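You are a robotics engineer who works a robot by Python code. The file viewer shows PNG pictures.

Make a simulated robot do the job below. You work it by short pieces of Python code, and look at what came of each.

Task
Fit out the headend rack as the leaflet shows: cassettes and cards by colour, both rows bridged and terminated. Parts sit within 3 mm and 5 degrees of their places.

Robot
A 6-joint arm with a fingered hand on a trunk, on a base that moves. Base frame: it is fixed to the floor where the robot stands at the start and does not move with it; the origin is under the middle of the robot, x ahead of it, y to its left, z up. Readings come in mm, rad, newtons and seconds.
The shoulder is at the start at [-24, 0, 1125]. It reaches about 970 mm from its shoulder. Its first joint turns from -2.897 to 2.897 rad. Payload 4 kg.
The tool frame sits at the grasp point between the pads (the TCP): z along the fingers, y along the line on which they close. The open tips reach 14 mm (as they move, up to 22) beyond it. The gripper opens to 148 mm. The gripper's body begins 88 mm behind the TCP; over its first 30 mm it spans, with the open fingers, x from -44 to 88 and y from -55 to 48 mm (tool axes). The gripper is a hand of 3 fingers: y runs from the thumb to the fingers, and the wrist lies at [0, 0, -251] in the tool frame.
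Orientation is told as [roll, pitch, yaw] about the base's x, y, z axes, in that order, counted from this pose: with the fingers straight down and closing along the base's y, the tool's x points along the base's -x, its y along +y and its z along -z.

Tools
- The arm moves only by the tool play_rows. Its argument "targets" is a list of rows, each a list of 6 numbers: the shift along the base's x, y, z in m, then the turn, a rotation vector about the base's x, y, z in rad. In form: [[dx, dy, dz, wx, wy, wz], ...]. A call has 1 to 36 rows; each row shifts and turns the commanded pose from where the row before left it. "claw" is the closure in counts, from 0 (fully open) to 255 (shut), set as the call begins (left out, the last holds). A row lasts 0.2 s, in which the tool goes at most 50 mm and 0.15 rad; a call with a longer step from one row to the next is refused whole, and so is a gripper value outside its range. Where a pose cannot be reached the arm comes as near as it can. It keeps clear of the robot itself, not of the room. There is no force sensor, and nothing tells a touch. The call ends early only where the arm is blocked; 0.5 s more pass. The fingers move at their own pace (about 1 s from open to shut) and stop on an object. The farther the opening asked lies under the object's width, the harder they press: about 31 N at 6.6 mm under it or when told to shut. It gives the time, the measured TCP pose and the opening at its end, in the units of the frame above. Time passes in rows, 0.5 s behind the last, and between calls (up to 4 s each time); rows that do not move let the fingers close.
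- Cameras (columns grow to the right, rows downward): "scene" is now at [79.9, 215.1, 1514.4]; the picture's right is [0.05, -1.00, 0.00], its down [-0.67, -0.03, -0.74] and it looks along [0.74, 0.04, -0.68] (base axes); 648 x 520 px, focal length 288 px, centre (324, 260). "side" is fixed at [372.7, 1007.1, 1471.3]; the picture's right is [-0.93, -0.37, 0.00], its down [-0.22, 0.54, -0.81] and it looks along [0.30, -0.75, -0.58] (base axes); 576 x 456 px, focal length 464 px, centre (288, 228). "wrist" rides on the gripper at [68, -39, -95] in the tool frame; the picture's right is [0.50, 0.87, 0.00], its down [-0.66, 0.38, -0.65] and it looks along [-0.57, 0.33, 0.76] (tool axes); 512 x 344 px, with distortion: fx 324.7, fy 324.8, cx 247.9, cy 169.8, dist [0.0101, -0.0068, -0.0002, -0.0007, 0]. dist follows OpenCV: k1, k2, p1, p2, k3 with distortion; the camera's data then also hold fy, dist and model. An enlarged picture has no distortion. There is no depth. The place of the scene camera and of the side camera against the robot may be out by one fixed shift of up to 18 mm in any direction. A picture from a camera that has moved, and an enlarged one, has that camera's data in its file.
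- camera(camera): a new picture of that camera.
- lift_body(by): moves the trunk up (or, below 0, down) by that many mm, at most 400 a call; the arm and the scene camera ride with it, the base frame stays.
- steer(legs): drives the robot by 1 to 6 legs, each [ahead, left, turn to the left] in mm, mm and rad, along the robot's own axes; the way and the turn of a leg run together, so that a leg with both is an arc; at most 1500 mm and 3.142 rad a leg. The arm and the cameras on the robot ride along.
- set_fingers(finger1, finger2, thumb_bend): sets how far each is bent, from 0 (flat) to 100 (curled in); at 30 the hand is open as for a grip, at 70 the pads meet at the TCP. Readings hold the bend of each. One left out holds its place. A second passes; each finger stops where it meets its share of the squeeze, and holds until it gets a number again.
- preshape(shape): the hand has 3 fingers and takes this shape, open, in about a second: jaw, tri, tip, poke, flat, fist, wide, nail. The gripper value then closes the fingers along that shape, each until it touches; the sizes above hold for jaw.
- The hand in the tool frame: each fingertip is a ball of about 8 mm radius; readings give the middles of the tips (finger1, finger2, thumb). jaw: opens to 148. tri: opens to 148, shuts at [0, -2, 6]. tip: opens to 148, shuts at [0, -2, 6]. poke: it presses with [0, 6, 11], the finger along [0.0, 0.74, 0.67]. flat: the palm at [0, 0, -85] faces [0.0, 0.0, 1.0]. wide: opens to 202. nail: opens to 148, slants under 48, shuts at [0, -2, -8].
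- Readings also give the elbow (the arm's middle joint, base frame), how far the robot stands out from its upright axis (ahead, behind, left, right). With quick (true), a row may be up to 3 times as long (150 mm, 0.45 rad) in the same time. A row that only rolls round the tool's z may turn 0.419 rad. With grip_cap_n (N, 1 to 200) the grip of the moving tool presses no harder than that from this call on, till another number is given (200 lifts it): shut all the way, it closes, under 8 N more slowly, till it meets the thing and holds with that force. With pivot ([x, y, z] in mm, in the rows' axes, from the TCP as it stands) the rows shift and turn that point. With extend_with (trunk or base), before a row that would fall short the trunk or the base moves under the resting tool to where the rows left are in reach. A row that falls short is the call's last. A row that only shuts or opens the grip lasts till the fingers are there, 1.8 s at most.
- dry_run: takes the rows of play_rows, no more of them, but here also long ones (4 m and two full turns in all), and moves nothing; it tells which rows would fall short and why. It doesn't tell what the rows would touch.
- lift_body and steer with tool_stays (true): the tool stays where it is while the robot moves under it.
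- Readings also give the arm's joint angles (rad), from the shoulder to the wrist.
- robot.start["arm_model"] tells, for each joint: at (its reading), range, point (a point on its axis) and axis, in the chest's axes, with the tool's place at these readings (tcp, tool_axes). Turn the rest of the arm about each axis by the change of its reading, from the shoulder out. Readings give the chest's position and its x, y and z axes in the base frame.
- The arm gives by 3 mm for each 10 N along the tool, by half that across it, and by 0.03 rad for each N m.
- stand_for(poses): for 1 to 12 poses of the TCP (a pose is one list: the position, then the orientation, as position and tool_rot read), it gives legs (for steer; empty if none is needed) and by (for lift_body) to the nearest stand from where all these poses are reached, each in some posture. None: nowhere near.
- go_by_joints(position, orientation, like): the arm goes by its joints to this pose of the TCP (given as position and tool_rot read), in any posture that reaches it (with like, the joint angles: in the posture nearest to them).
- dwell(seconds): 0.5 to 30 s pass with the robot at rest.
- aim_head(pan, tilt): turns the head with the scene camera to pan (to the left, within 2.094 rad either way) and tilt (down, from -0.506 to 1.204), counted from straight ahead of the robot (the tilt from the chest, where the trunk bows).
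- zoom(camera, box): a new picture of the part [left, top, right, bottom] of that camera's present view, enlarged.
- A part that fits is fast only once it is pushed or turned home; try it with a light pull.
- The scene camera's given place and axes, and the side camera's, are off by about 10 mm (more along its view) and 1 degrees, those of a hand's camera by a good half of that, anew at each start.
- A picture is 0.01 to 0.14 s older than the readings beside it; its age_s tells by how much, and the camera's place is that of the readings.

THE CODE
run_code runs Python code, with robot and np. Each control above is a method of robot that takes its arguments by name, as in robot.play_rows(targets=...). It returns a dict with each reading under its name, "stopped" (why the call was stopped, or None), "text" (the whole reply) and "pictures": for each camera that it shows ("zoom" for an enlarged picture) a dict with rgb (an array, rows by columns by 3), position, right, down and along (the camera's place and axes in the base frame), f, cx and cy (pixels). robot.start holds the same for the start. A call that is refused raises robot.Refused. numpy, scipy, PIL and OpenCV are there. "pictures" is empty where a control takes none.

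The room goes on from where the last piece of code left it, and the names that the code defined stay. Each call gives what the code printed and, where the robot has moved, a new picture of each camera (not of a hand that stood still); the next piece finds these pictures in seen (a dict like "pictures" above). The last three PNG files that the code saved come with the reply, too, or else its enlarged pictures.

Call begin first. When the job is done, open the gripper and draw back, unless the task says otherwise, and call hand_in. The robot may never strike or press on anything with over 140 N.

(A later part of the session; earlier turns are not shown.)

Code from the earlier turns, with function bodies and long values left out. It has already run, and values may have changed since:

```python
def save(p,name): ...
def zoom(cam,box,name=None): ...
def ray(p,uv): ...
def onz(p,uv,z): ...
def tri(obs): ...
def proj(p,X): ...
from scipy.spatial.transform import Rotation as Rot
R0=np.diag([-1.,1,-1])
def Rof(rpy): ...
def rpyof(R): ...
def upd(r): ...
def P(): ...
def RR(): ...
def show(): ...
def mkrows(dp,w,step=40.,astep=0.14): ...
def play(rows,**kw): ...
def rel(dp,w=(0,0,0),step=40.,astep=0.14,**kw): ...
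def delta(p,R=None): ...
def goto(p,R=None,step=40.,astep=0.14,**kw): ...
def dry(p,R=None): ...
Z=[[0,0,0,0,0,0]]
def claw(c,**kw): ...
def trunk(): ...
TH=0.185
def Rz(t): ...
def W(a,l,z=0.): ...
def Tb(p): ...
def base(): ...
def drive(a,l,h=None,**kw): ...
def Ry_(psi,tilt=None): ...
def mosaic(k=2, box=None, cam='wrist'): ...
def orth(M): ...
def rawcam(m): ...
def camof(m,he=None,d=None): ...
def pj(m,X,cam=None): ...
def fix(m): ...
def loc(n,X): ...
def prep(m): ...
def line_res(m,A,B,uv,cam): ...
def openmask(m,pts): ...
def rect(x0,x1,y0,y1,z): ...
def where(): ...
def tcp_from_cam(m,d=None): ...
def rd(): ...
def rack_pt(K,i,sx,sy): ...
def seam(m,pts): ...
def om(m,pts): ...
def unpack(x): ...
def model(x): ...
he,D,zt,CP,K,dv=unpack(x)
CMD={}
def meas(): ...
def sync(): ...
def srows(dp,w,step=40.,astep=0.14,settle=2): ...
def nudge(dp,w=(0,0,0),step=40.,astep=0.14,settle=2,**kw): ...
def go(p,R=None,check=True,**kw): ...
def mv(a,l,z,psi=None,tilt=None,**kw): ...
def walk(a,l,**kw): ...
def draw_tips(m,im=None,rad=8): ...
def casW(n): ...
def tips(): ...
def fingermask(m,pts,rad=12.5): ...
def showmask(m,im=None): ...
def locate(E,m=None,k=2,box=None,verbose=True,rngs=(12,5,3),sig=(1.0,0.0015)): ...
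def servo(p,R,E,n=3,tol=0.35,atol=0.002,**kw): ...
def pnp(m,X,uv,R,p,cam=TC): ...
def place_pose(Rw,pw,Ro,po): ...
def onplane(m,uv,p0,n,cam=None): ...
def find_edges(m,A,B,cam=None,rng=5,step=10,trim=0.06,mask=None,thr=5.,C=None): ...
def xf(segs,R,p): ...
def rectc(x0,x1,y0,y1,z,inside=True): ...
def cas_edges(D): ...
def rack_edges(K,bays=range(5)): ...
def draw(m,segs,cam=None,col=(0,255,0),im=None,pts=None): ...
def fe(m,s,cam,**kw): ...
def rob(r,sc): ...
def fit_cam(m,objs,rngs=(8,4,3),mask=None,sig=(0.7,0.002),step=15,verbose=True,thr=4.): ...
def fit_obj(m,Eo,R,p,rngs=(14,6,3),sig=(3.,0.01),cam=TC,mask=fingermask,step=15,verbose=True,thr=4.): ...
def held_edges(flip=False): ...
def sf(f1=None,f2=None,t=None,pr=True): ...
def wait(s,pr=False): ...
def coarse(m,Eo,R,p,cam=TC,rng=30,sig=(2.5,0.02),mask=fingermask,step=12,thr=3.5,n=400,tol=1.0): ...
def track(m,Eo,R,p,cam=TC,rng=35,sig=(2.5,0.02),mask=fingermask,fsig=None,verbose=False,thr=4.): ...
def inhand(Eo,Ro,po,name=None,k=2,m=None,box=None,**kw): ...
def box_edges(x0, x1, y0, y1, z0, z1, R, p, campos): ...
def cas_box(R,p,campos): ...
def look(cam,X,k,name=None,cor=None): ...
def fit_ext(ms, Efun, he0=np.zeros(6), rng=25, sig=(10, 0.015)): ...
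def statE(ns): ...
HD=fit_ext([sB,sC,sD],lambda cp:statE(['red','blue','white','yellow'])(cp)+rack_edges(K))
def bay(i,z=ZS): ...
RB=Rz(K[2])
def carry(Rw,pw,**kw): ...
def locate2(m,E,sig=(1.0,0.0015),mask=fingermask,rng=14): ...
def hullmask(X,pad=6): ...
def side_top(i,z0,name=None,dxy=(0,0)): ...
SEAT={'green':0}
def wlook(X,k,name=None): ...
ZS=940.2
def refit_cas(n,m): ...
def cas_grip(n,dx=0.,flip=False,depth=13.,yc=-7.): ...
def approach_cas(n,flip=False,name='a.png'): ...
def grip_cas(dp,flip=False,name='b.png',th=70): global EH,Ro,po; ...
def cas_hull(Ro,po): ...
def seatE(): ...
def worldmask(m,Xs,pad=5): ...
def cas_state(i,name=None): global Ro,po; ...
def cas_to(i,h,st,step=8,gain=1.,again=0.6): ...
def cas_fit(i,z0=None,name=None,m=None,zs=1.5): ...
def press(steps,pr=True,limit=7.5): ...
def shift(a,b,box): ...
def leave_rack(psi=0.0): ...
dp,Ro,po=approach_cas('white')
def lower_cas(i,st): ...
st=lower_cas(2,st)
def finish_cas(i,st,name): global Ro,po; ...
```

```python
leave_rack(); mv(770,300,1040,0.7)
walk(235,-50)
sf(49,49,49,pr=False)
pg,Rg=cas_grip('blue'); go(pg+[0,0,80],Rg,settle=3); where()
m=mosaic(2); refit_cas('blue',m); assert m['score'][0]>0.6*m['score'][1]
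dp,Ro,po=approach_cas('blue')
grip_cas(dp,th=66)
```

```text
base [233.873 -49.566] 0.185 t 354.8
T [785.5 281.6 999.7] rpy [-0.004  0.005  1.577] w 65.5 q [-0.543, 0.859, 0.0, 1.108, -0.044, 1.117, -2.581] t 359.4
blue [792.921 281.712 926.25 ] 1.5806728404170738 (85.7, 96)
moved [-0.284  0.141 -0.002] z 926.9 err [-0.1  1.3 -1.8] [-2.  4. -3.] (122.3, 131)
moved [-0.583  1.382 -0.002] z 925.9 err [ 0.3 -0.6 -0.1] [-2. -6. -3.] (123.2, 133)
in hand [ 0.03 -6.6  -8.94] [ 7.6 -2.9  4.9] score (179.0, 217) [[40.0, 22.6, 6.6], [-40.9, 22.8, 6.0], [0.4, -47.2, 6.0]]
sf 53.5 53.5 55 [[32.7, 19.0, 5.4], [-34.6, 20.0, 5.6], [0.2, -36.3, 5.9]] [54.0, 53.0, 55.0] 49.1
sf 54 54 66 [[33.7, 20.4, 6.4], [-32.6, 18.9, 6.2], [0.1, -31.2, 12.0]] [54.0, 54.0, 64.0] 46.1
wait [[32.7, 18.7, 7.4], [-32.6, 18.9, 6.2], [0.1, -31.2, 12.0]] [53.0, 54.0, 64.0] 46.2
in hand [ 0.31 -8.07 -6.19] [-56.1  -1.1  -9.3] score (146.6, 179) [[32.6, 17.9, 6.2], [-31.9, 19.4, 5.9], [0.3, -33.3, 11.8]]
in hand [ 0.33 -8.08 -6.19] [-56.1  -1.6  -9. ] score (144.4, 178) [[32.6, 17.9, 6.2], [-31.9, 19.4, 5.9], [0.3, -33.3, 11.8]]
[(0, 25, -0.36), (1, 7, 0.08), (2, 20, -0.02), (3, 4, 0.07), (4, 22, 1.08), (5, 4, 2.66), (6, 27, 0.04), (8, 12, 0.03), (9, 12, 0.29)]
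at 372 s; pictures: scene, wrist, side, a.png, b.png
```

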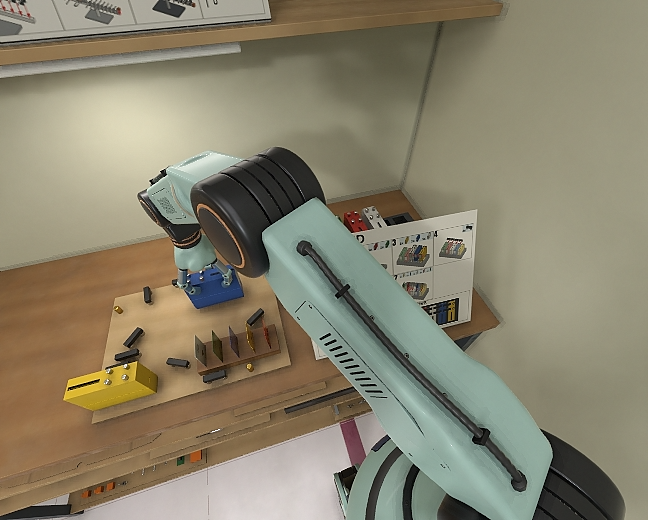

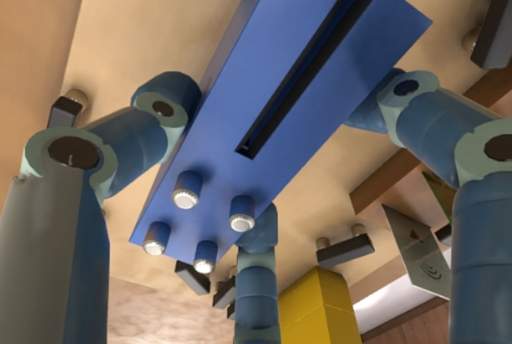

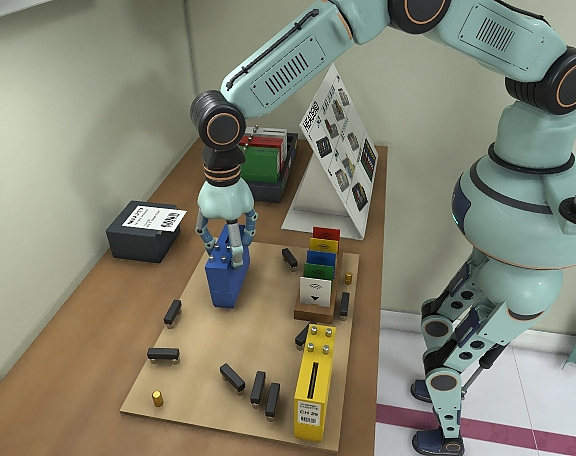

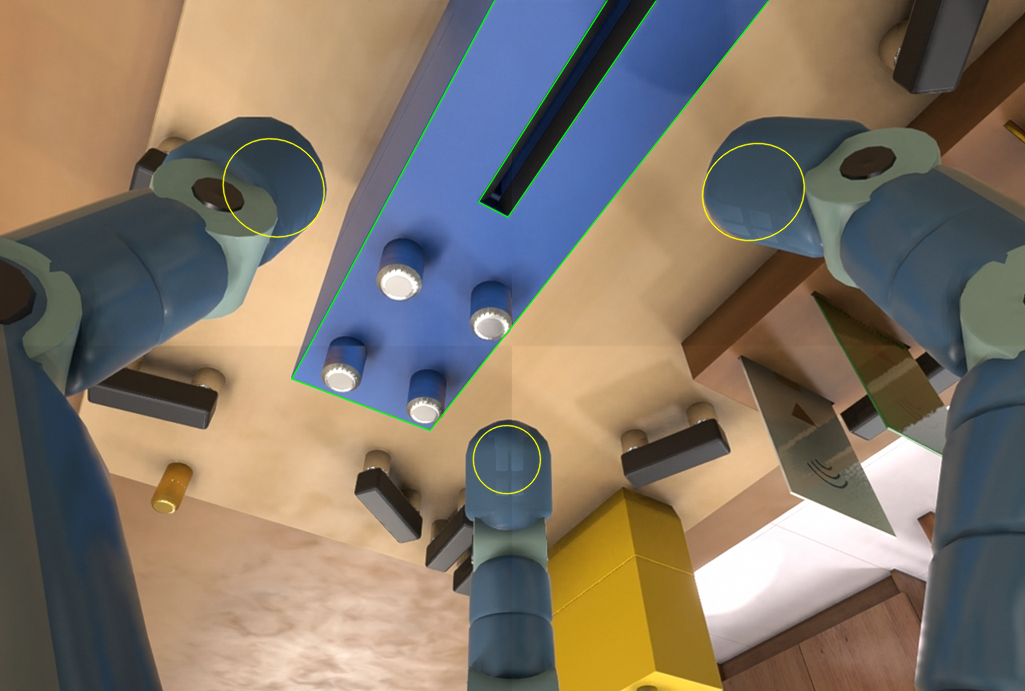

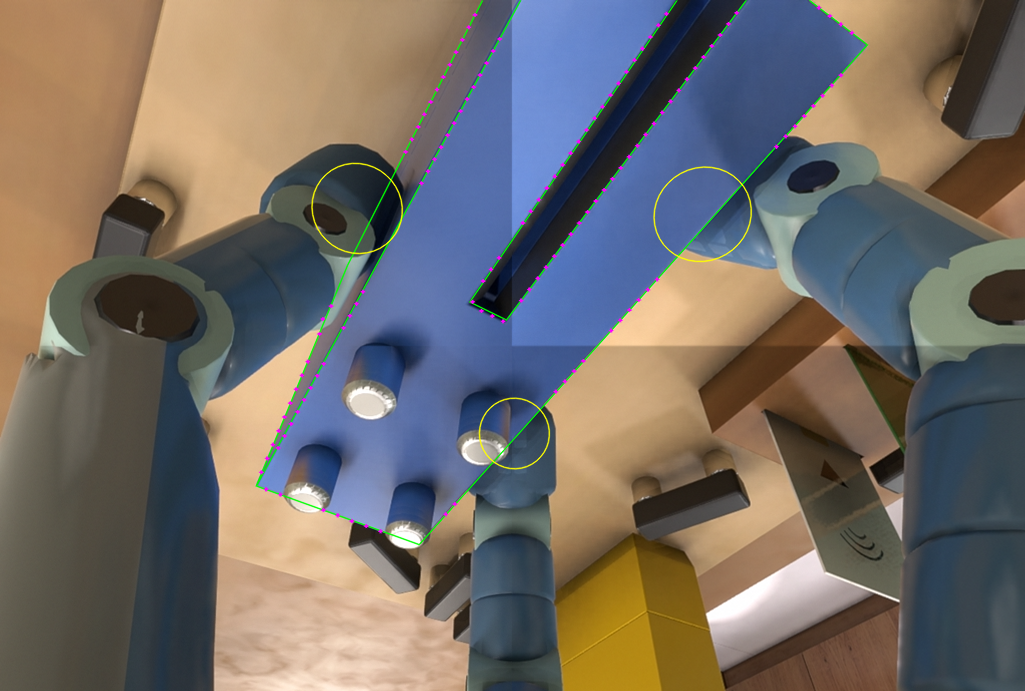

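```python
nudge([0,0,1062-(CMD['p'][2]+6)],step=20)
carry(Rz(TH+0.7),W(790,230,1062),step=25,astep=0.1)
carry(RB,W(825,100,1062),step=25,astep=0.1)
carry(RB,bay(3,1062),step=25,settle=4)
st=cas_state(3)
assert np.abs((RB.T@(st[2]+st[3]@[0,0,-100]-bay(3,0)))[:2]).max()<6
st=lower_cas(3,st)
sd=look('side',bay(2,930),5,cor=HD,name='b.png')
```

```text
in hand [ 0.33 -8.86 -6.15] [-72.6   6.7  -7.6] score (159.6, 178) [[32.6, 17.9, 6.2], [-31.0, 18.2, 6.0], [0.3, -33.3, 11.8]]
  top [  0.41  -1.2  120.62] bottom [ 0.02  0.28 95.11] rot [14.8  3.9 -3.4] tcp-cmd [ 0.5 -0.4 -1.2] (68.0, 81)
in hand [ 0.32 -8.88 -6.07] [-73.2   6.   -7.3] score (158.1, 178) [[32.6, 17.9, 6.2], [-31.0, 18.2, 6.0], [0.3, -33.3, 11.8]]
  top [ 0.28  0.59 51.18] bottom [ 0.02  0.24 25.66] rot [-3.5  2.6  4.3] tcp-cmd [ 0.7  0.2 -0.5] (56.3, 78)
in hand [ 0.3  -8.89 -6.12] [-73.5   6.9  -7.6] score (160.9, 178) [[32.6, 17.9, 6.2], [-31.0, 18.2, 6.0], [0.3, -33.3, 11.8]]
  top [-0.45 -0.24 30.56] bottom [-0.78  0.33  5.05] rot [ 5.7  3.4 -3.4] tcp-cmd [ 0.1 -0.2 -0.5] (50.2, 65)
at 387 s; pictures: scene, wrist, side, a.png, b.png
```

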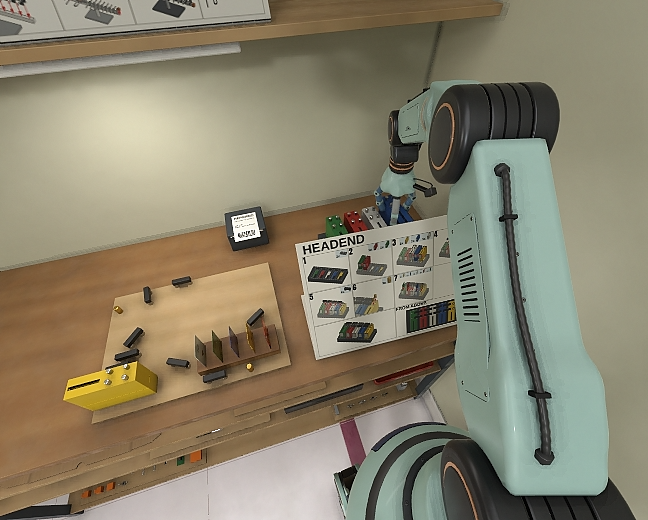

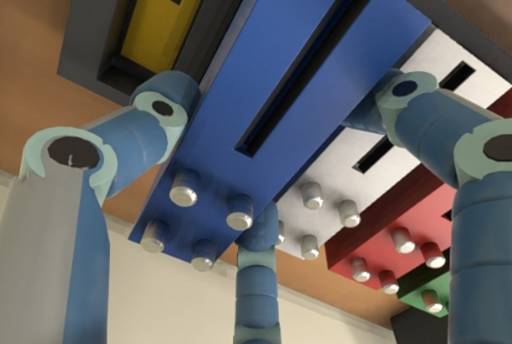

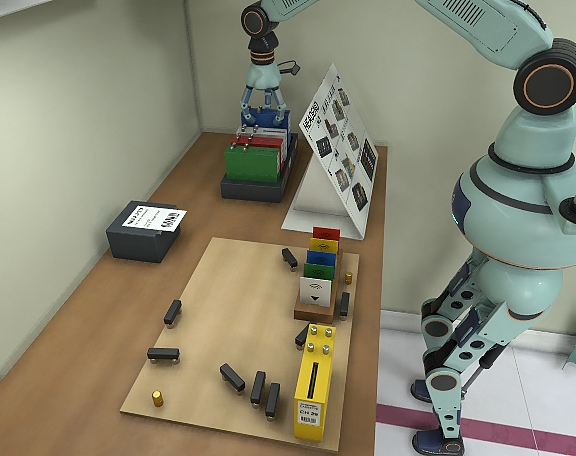

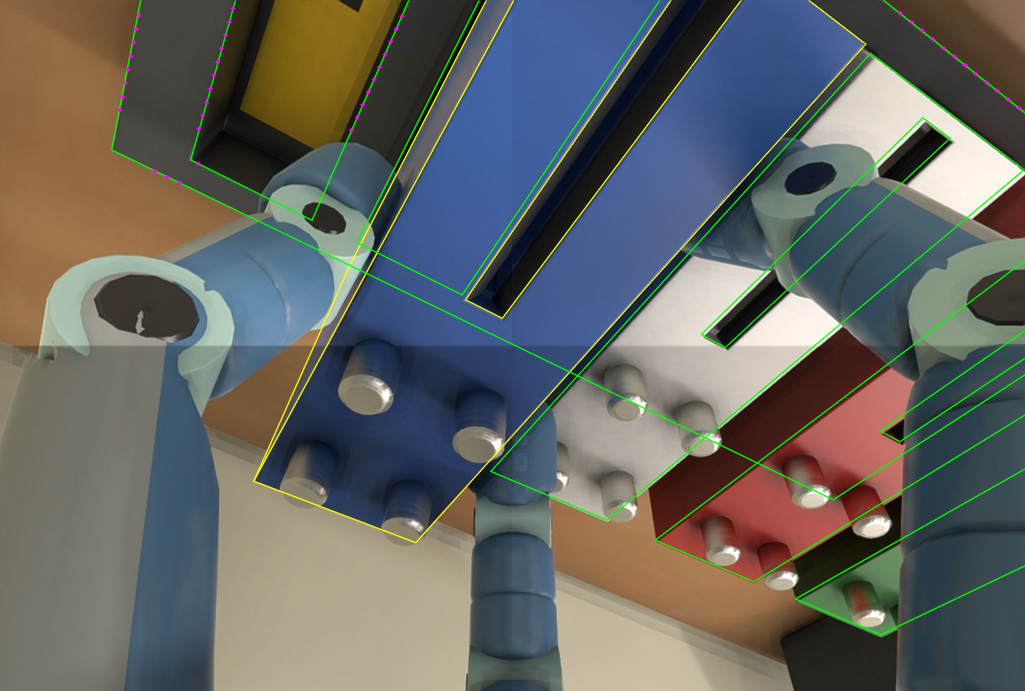

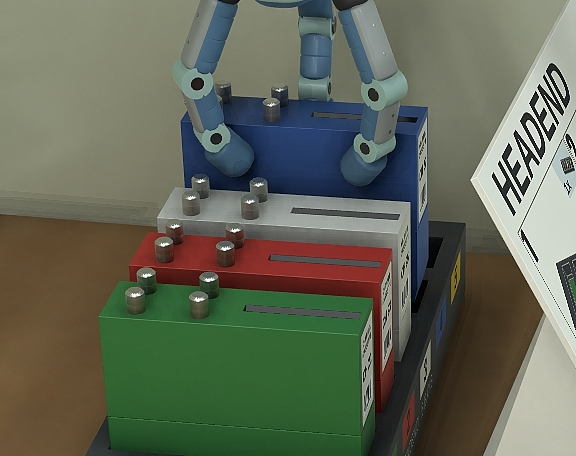

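```python
finish_cas(3,st,'blue')
```

```text
in hand [ 0.33 -8.89 -6.13] [-73.5   6.7  -7.5] score (160.9, 178) [[32.6, 17.9, 6.2], [-31.0, 18.2, 6.0], [0.3, -33.3, 11.8]]
  top [ 0.34  0.43 27.03] bottom [-0.1   1.02  1.52] rot [ 5.9  4.4 -3.6] tcp-cmd [ 0.6  0.5 -0.9] (52.4, 68)
in hand [ 0.41 -8.9  -6.12] [-75.1   5.9  -7.2] score (160.3, 179) [[32.6, 17.9, 6.2], [-31.0, 18.2, 6.0], [0.3, -33.3, 11.8]]
  top [ 0.16  0.25 20.54] bottom [ 0.46  0.   -4.97] rot [-2.5 -3.  -3.3] tcp-cmd [0.6 0.6 1.1] (51.8, 67)
in hand [ 0.25 -9.04 -6.06] [-79.2   7.5  -8.3] score (154.8, 177) [[32.6, 17.9, 6.2], [-31.0, 18.2, 6.0], [0.3, -33.3, 11.8]]
  top [ 0.44 -0.31 10.06] bottom [  0.46   0.03 -15.46] rot [ 3.4 -0.2  1.5] tcp-cmd [0.9 0.2 1.7] (54.0, 66)
sf None None 57 [[33.0, 18.5, 8.5], [-32.2, 19.0, 8.3], [0.4, -49.6, 9.6]] [54.0, 54.0, 54.0] 59.6
sf 53 53 52 [[29.4, 18.3, 7.2], [-29.1, 19.0, 8.0], [-0.4, -42.6, 4.9]] [55.0, 55.0, 51.0] 52.1
cassette 3 [ 0.85  0.88 -1.8 ] [-0.6 -7.8 -3.1] (103.0, 120)
cmd z 958.2 tcp 959.7 give 1.5 tips z [6.1 6.  6.5] xy [0.1 0.1]
cmd z 955.2 tcp 957.2 give 2.0 tips z [6.1 6.  6. ] xy [ 1.1 -1.3]
cmd z 952.2 tcp 957.0 give 4.8 tips z [6. 6. 6.] xy [ 1.  -1.5]
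cmd z 949.2 tcp 956.7 give 7.5 tips z [6. 6. 6.] xy [ 0.1 -1.3]
shift px [ 1.13 -0.87]
at 408 s; pictures: scene, wrist, side, a.png, b.png
```

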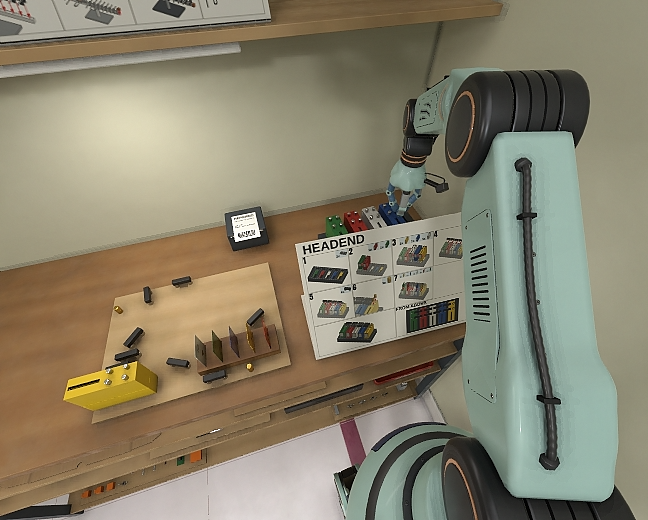

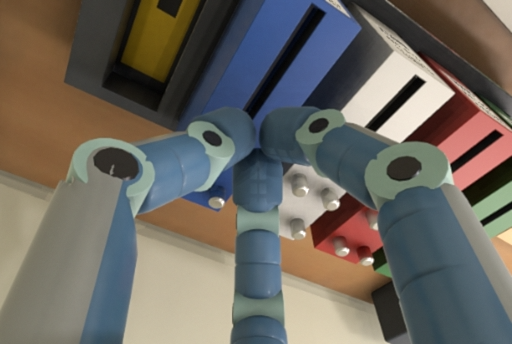

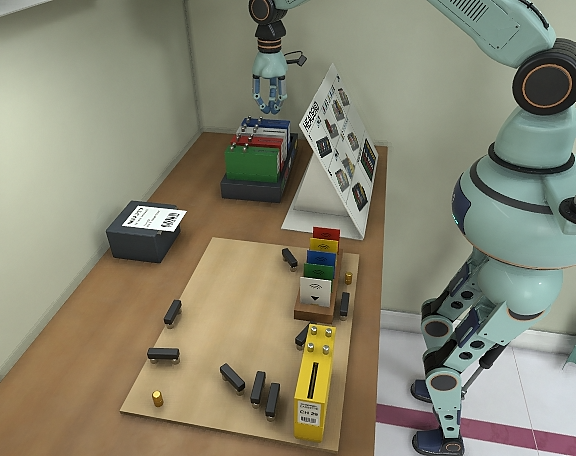

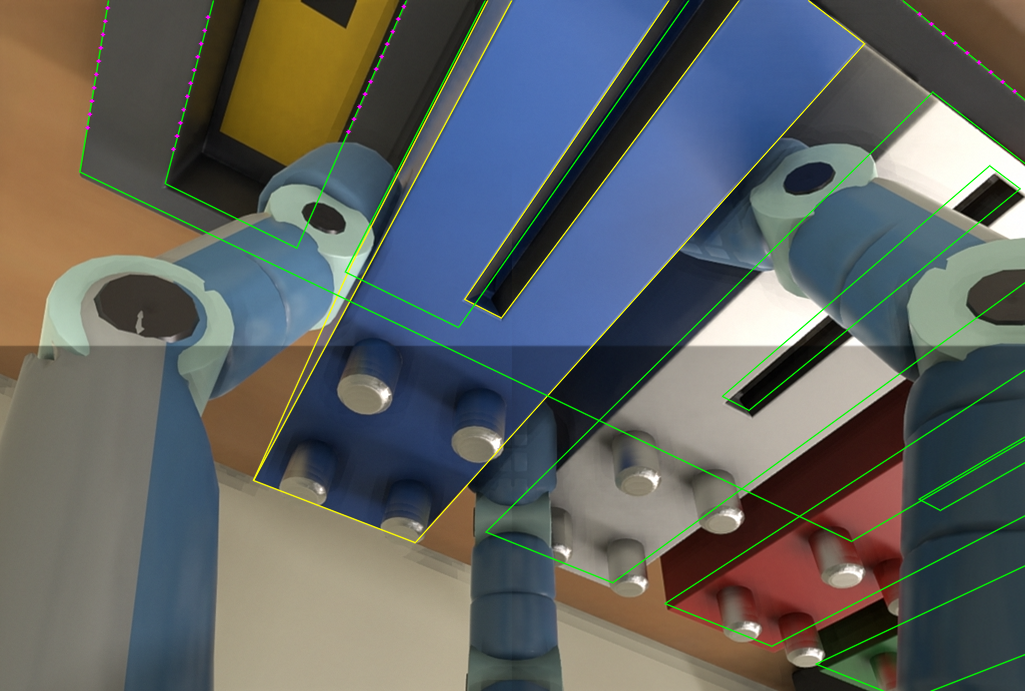

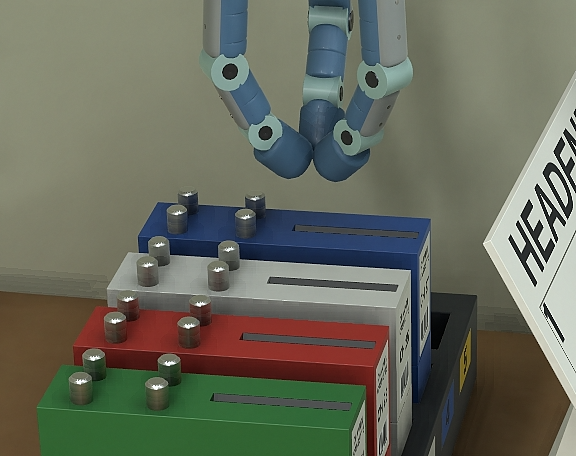

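```python
leave_rack(); mv(720,300,1040,-0.7)
pg,Rg=cas_grip('yellow')
for z in (0,140):
    dp=pg+[0,0,z]-CMD['p']; w=Rot.from_matrix(Rg@CMD['R'].T).as_rotvec()
    print(robot.dry_run(targets=[list(map(float,list(dp/1000)+list(w)))])['text'])
```

```text
every row is in reach
fingertips at the last pose, as now bent (base frame): [[503.0, 614.0, 914.0], [506.0, 598.0, 914.0], [489.0, 604.0, 914.0]]
every row is in reach
fingertips at the last pose, as now bent (base frame): [[503.0, 614.0, 1054.0], [506.0, 598.0, 1054.0], [489.0, 604.0, 1054.0]]
at 415 s; pictures: scene, wrist, side
```

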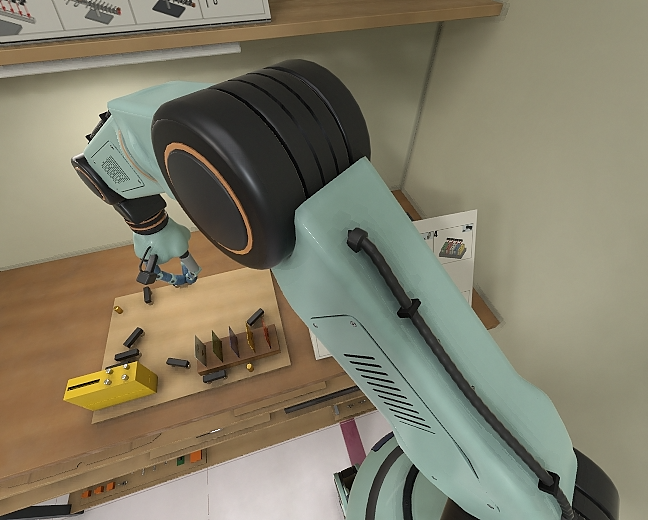

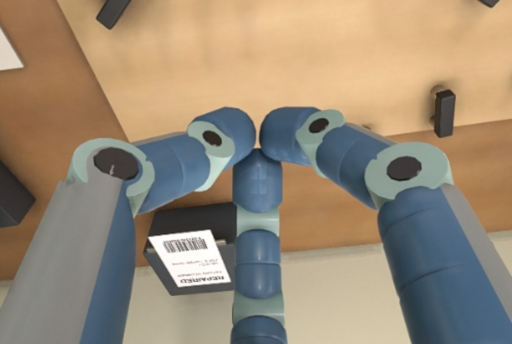

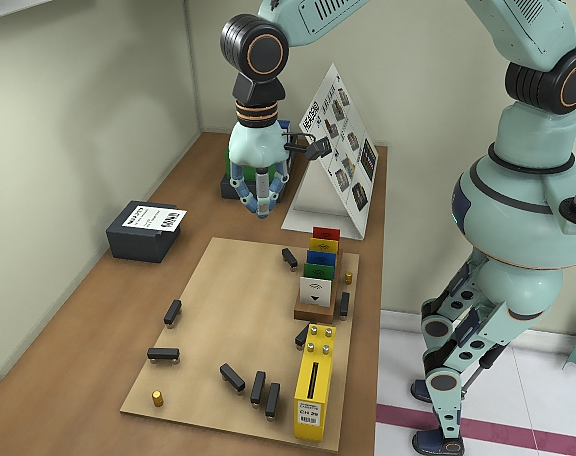

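```python
sf(49,49,49,pr=False)
go(pg+[0,0,80],Rg,step=25,settle=3); where()
m=mosaic(2); refit_cas('yellow',m); assert m['score'][0]>0.6*m['score'][1]
dp,Ro,po=approach_cas('yellow')
grip_cas(dp,th=66)
```

```text
T [602.2 503.3 998.7] rpy [-0.004 -0.004 -1.566] w 66.2 q [-0.983, 0.958, 0.0, 0.948, -0.058, 1.206, 1.004] t 419.6
yellow [595.782 502.982 926.598] -1.569171225423132 (79.2, 96)
moved [ 0.656  0.758 -0.   ] z 926.0 err [0.1 1.2 1.9] [ 5. -3. -3.] (119.5, 136)
moved [-0.07  -1.037 -0.001] z 927.6 err [ 0.5 -1.1 -0. ] [-3.  7. -3.] (116.6, 133)
in hand [-0.62 -6.56 -6.62] [ 7.2 -6.2  2.2] score (181.7, 212) [[41.0, 23.6, 5.5], [-39.9, 22.0, 6.1], [-0.4, -45.8, 6.2]]
sf 53.5 53.5 55 [[32.7, 19.3, 5.6], [-32.8, 18.9, 5.8], [0.5, -36.4, 5.6]] [53.0, 54.0, 55.0] 49.3
sf 54 54 66 [[33.0, 20.2, 6.3], [-31.9, 19.1, 7.0], [0.3, -31.7, 11.1]] [53.0, 54.0, 63.0] 45.6
wait [[32.6, 19.2, 7.3], [-31.6, 18.7, 6.3], [0.3, -31.7, 11.1]] [54.0, 54.0, 63.0] 45.6
in hand [-0.4  -7.79 -4.23] [-41.4  -9.6  -9. ] score (145.4, 173) [[33.3, 18.4, 7.7], [-31.6, 18.7, 6.3], [-0.8, -31.6, 12.2]]
in hand [-0.4  -7.79 -4.23] [-41.4  -9.7  -9. ] score (143.0, 169) [[33.3, 18.4, 7.7], [-31.6, 18.7, 6.3], [-0.8, -31.6, 12.2]]
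[(0, 25, -0.42), (1, 7, 0.07), (2, 20, -0.22), (3, 4, 0.26), (4, 22, 0.15), (5, 4, 1.04), (6, 26, 0.0), (8, 12, 0.02), (9, 11, -0.18)]
at 432 s; pictures: scene, wrist, side, a.png, b.png
```

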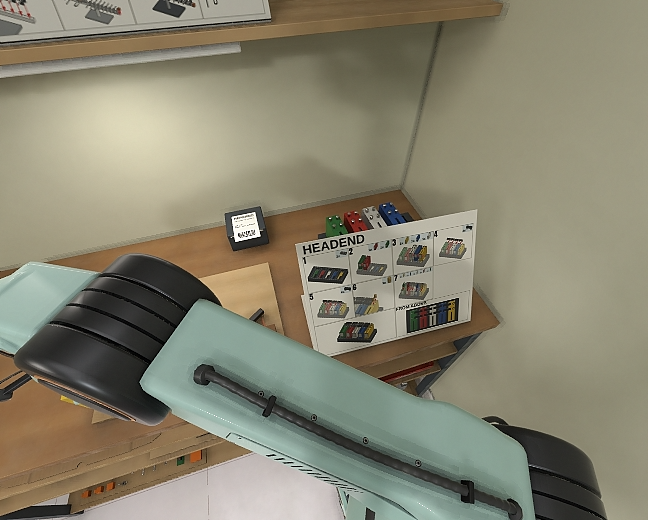

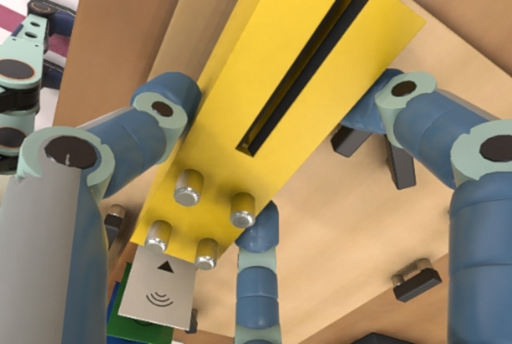

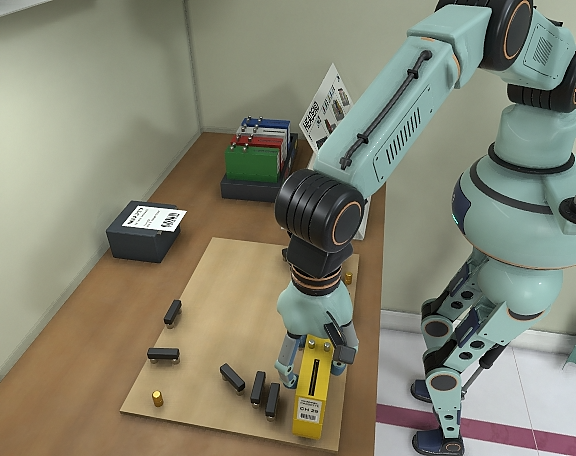

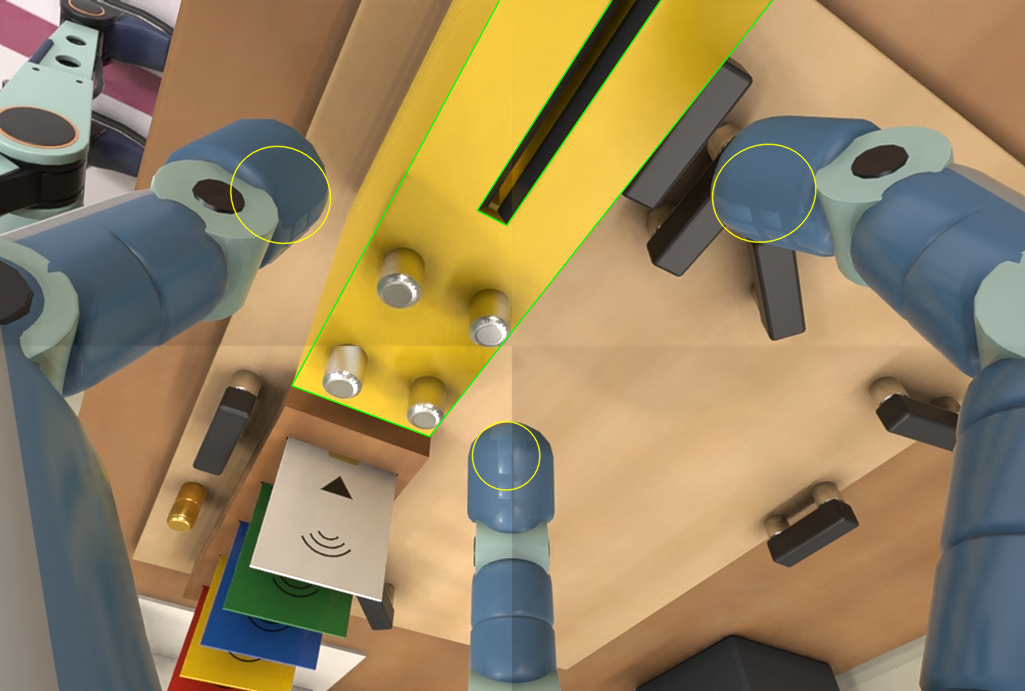

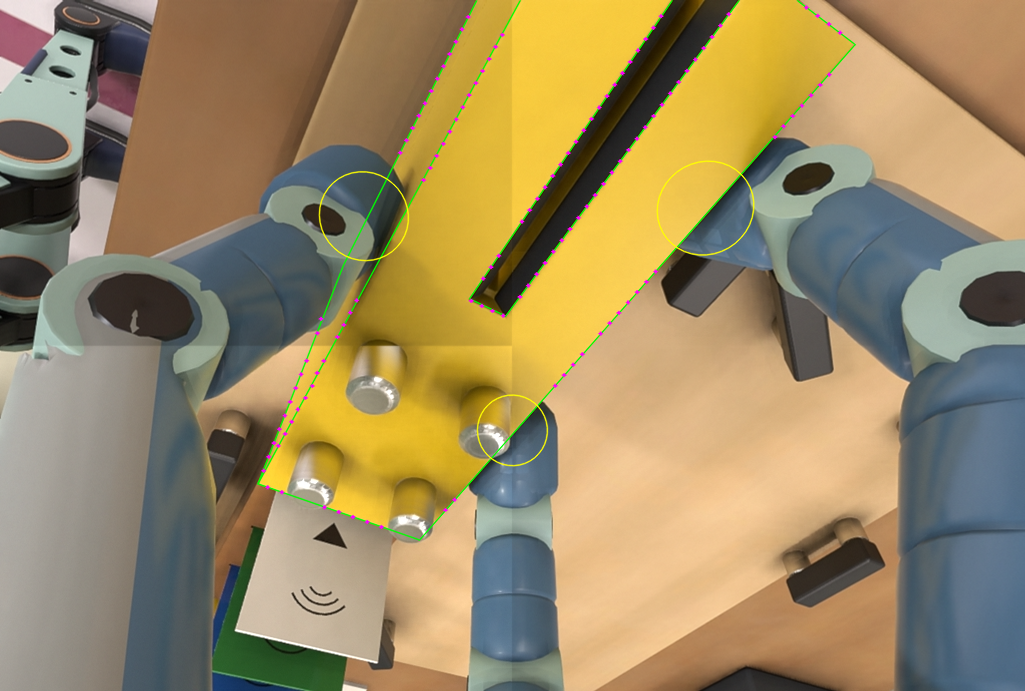

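```python
nudge([0,0,1000-(CMD['p'][2]+4)],step=20)
carry(Rz(TH-1.2),W(720,440,1030),step=25,astep=0.1)
carry(Rz(TH-0.4),W(785,230,1062),step=25,astep=0.1)
carry(RB,W(825,100,1062),step=25,astep=0.1)
carry(RB,bay(4,1062),step=25,settle=4); where()
st=cas_state(4)
assert np.abs((RB.T@(st[2]+st[3]@[0,0,-100]-bay(4,0)))[:2]).max()<6
st=lower_cas(4,st)
sd=look('side',bay(3,930),5,cor=HD,name='b.png')
```

```text
T [ 847.3 -306.2 1056.4] rpy [-0.044  0.008  0.029] w 44.5 q [0.386, 0.867, 0.0, 0.913, -0.016, 1.29, -1.977] t 445.2
in hand [-0.36 -8.52 -3.96] [-61.9  -5.3 -20.9] score (157.5, 175) [[30.8, 18.2, 6.7], [-31.4, 19.4, 6.4], [0.2, -33.3, 11.3]]
  top [  1.66  -0.05 119.08] bottom [ 1.31  1.99 93.59] rot [20.4  3.4 14.1] tcp-cmd [ 1.7  0.7 -2.5] (38.4, 51)
in hand [-0.38 -8.48 -3.8 ] [-62.   -7.2 -20.5] score (149.2, 175) [[30.8, 18.2, 6.7], [-30.5, 19.1, 6.1], [0.2, -33.3, 11.3]]
  top [-1.23  0.64 51.9 ] bottom [-1.42  0.79 26.38] rot [ 1.6  1.9 -2. ] tcp-cmd [ 0.5  1.3 -0.9] (20.9, 28)
in hand [-0.38 -8.51 -3.83] [-62.5  -6.5 -20.7] score (150.1, 175) [[30.8, 18.2, 6.7], [-30.5, 19.1, 6.1], [0.2, -33.3, 11.3]]
  top [ 0.12 -0.56 30.03] bottom [-0.05 -0.13  4.51] rot [ 4.4  1.7 -1.1] tcp-cmd [ 0.5  0.8 -1.4] (20.1, 25)
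at 449 s; pictures: scene, wrist, side, a.png, b.png
```

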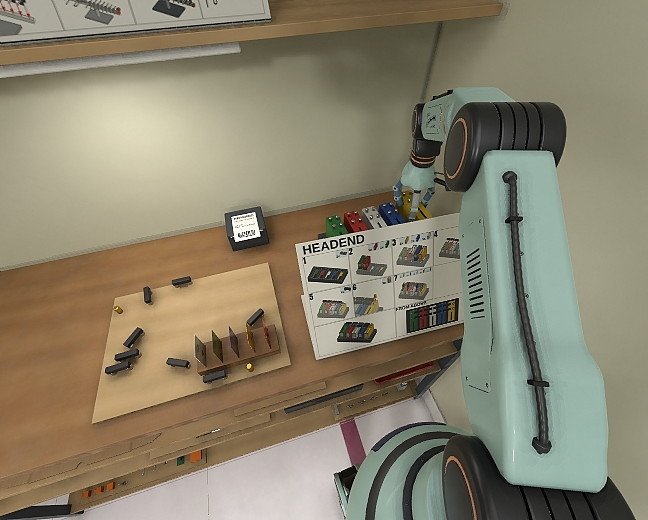

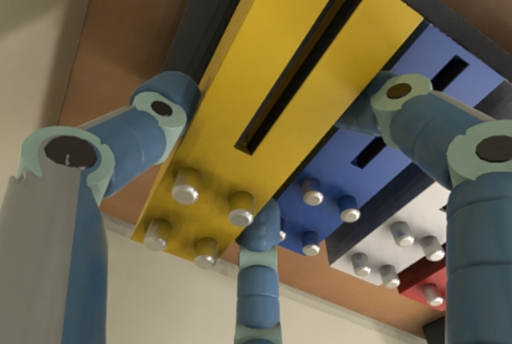

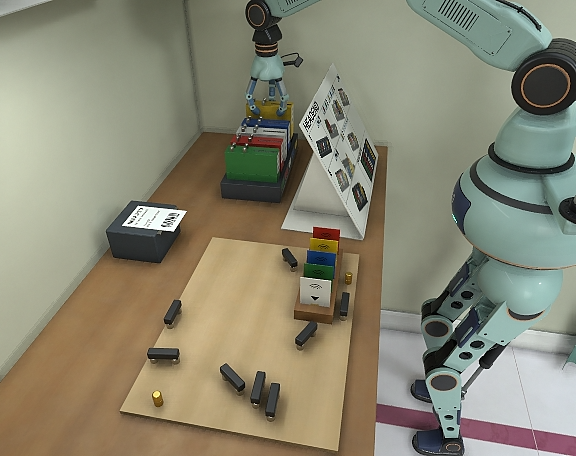

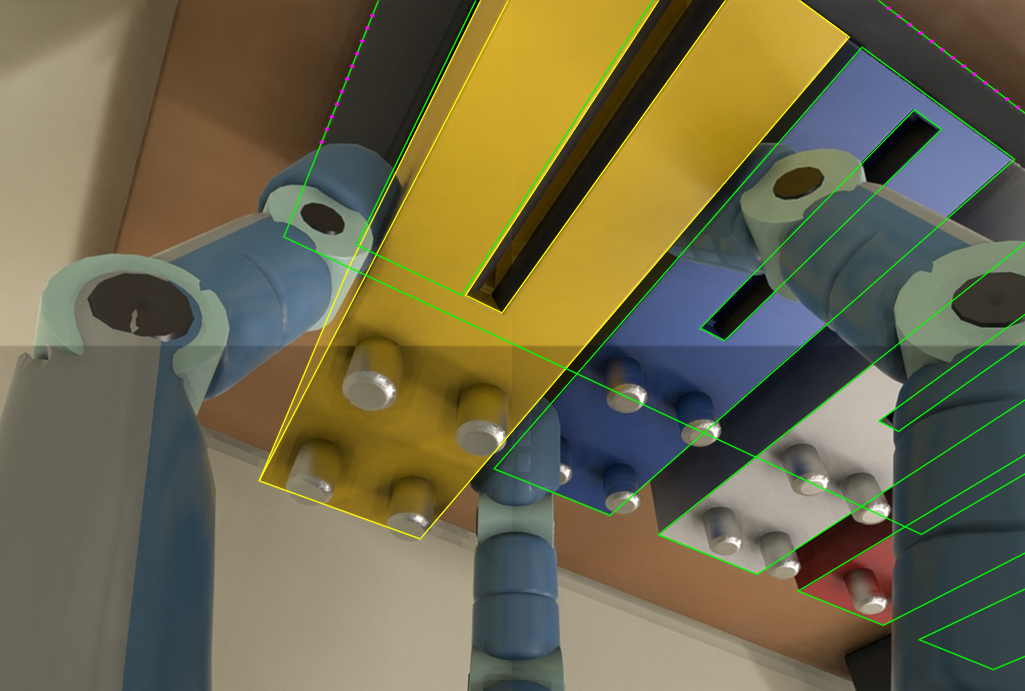

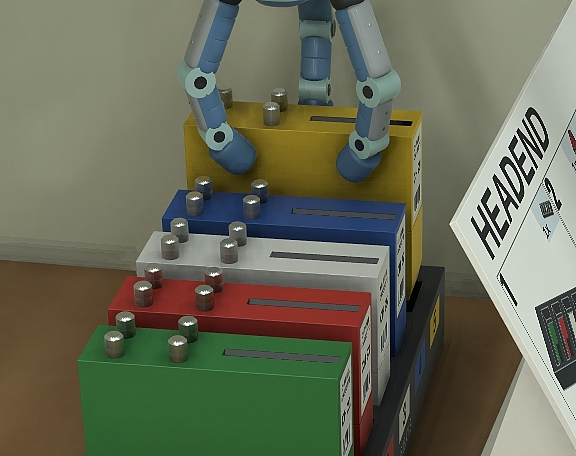

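```python
finish_cas(4,st,'yellow')
```

```text
in hand [-0.39 -8.51 -3.82] [-62.8  -6.2 -20.7] score (148.6, 174) [[30.8, 18.2, 6.7], [-30.5, 19.1, 6.1], [0.2, -33.3, 11.3]]
  top [ 0.61 -0.31 27.86] bottom [ 1.12 -0.02  2.34] rot [ 3.  -5.1 -3.4] tcp-cmd [ 1.1  0.8 -1.1] (19.4, 24)
in hand [-0.34 -8.51 -3.8 ] [-63.5  -6.9 -20.4] score (148.0, 175) [[30.8, 18.2, 6.7], [-30.5, 19.1, 6.1], [0.2, -33.3, 11.3]]
  top [ 0.11 -0.36 19.03] bottom [ 0.78 -0.09 -6.49] rot [ 2.7 -6.8 -3.5] tcp-cmd [ 1.1  0.6 -0.6] (18.1, 23)
in hand [-0.34 -8.48 -3.69] [-66.8  -9.7 -19.1] score (144.1, 175) [[30.8, 18.2, 6.7], [-30.5, 19.1, 6.1], [0.2, -33.3, 11.3]]
  top [-0.15 -0.45  8.94] bottom [  0.76   0.2  -16.57] rot [ 6.5 -9.1 -2.7] tcp-cmd [ 1.1  0.5 -1. ] (18.8, 23)
sf None None 57 [[30.6, 18.2, 5.7], [-27.9, 19.1, 6.9], [-0.4, -45.9, 10.0]] [55.0, 56.0, 56.0] 56.9
sf 53 53 52 [[34.3, 18.9, 7.7], [-43.0, 17.0, 5.1], [0.2, -42.0, 6.4]] [53.0, 50.0, 52.0] 55.2
cassette 4 [ 0.06  0.63 -1.69] [ 1.5 -5.6 -2. ] (103.0, 120)
cmd z 958.2 tcp 958.8 give 0.6 tips z [6.  6.3 5.8] xy [-1.2 -1.2]
cmd z 955.2 tcp 957.1 give 1.9 tips z [6.  6.3 5.8] xy [-0.8 -0.6]
cmd z 952.2 tcp 956.3 give 4.1 tips z [4.3 3.4 4.2] xy [-0.9 -0.8]
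cmd z 949.2 tcp 956.2 give 7.0 tips z [4.3 3.4 4.2] xy [-0.9 -0.8]
shift px [-0.67 -0.72]
at 470 s; pictures: scene, wrist, side, a.png, b.png
```

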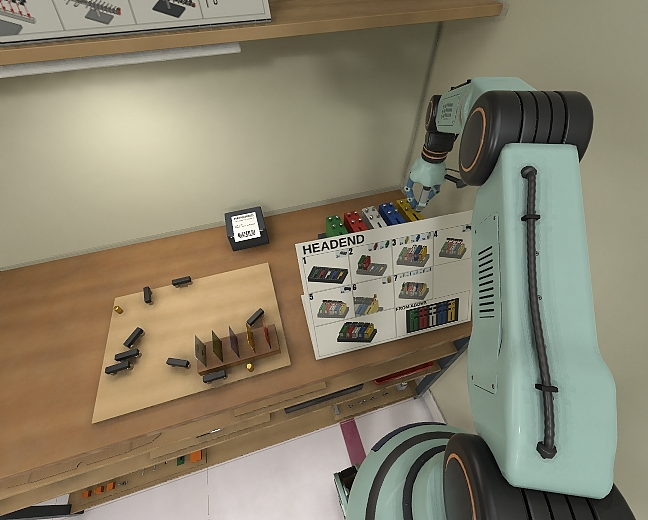

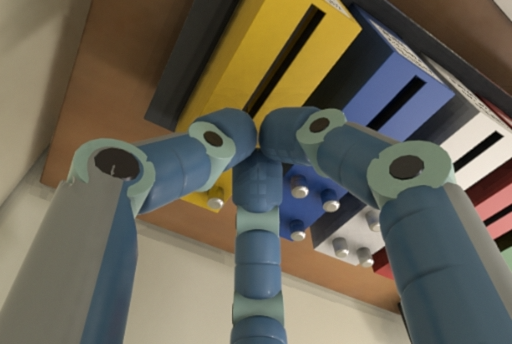

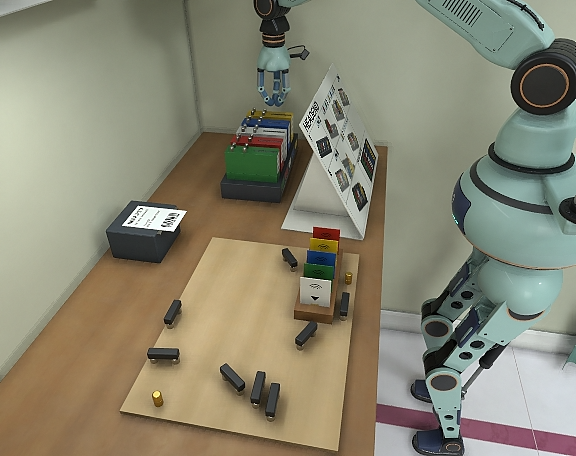

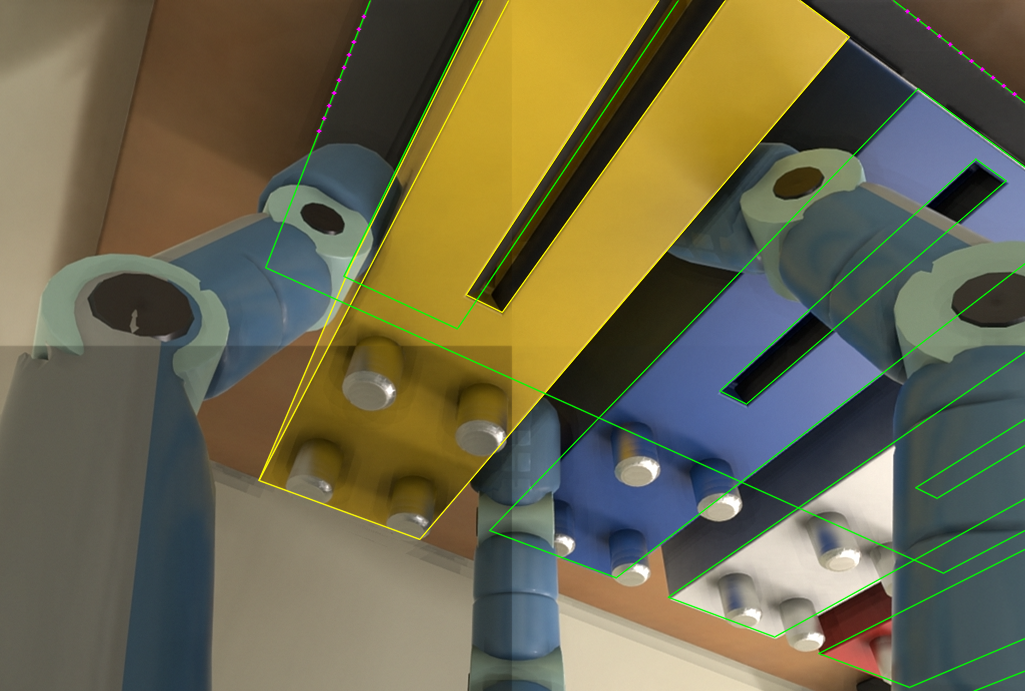

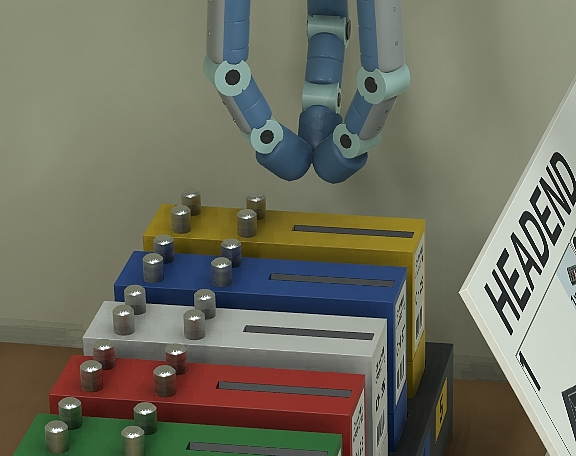

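```python
claw(0); play(Z*4)
SV=[]
for (a,l,z,psi) in [(850,-290,975,0.0),(850,-200,985,0.0),(850,-130,970,0.3),(860,-100,975,-1.0),(860,-170,985,-1.9),(860,-250,975,-2.7),(860,-170,970,-3.3),(860,-80,985,-3.1)]:
    mv(a,l,z,psi,settle=4); SV.append(mosaic(2))
save(SV[1],'a.png');save(SV[4],'b.png');save(SV[6],'c.png')
```

```text
at 490 s; pictures: scene, wrist, side, a.png, b.png, c.png
```

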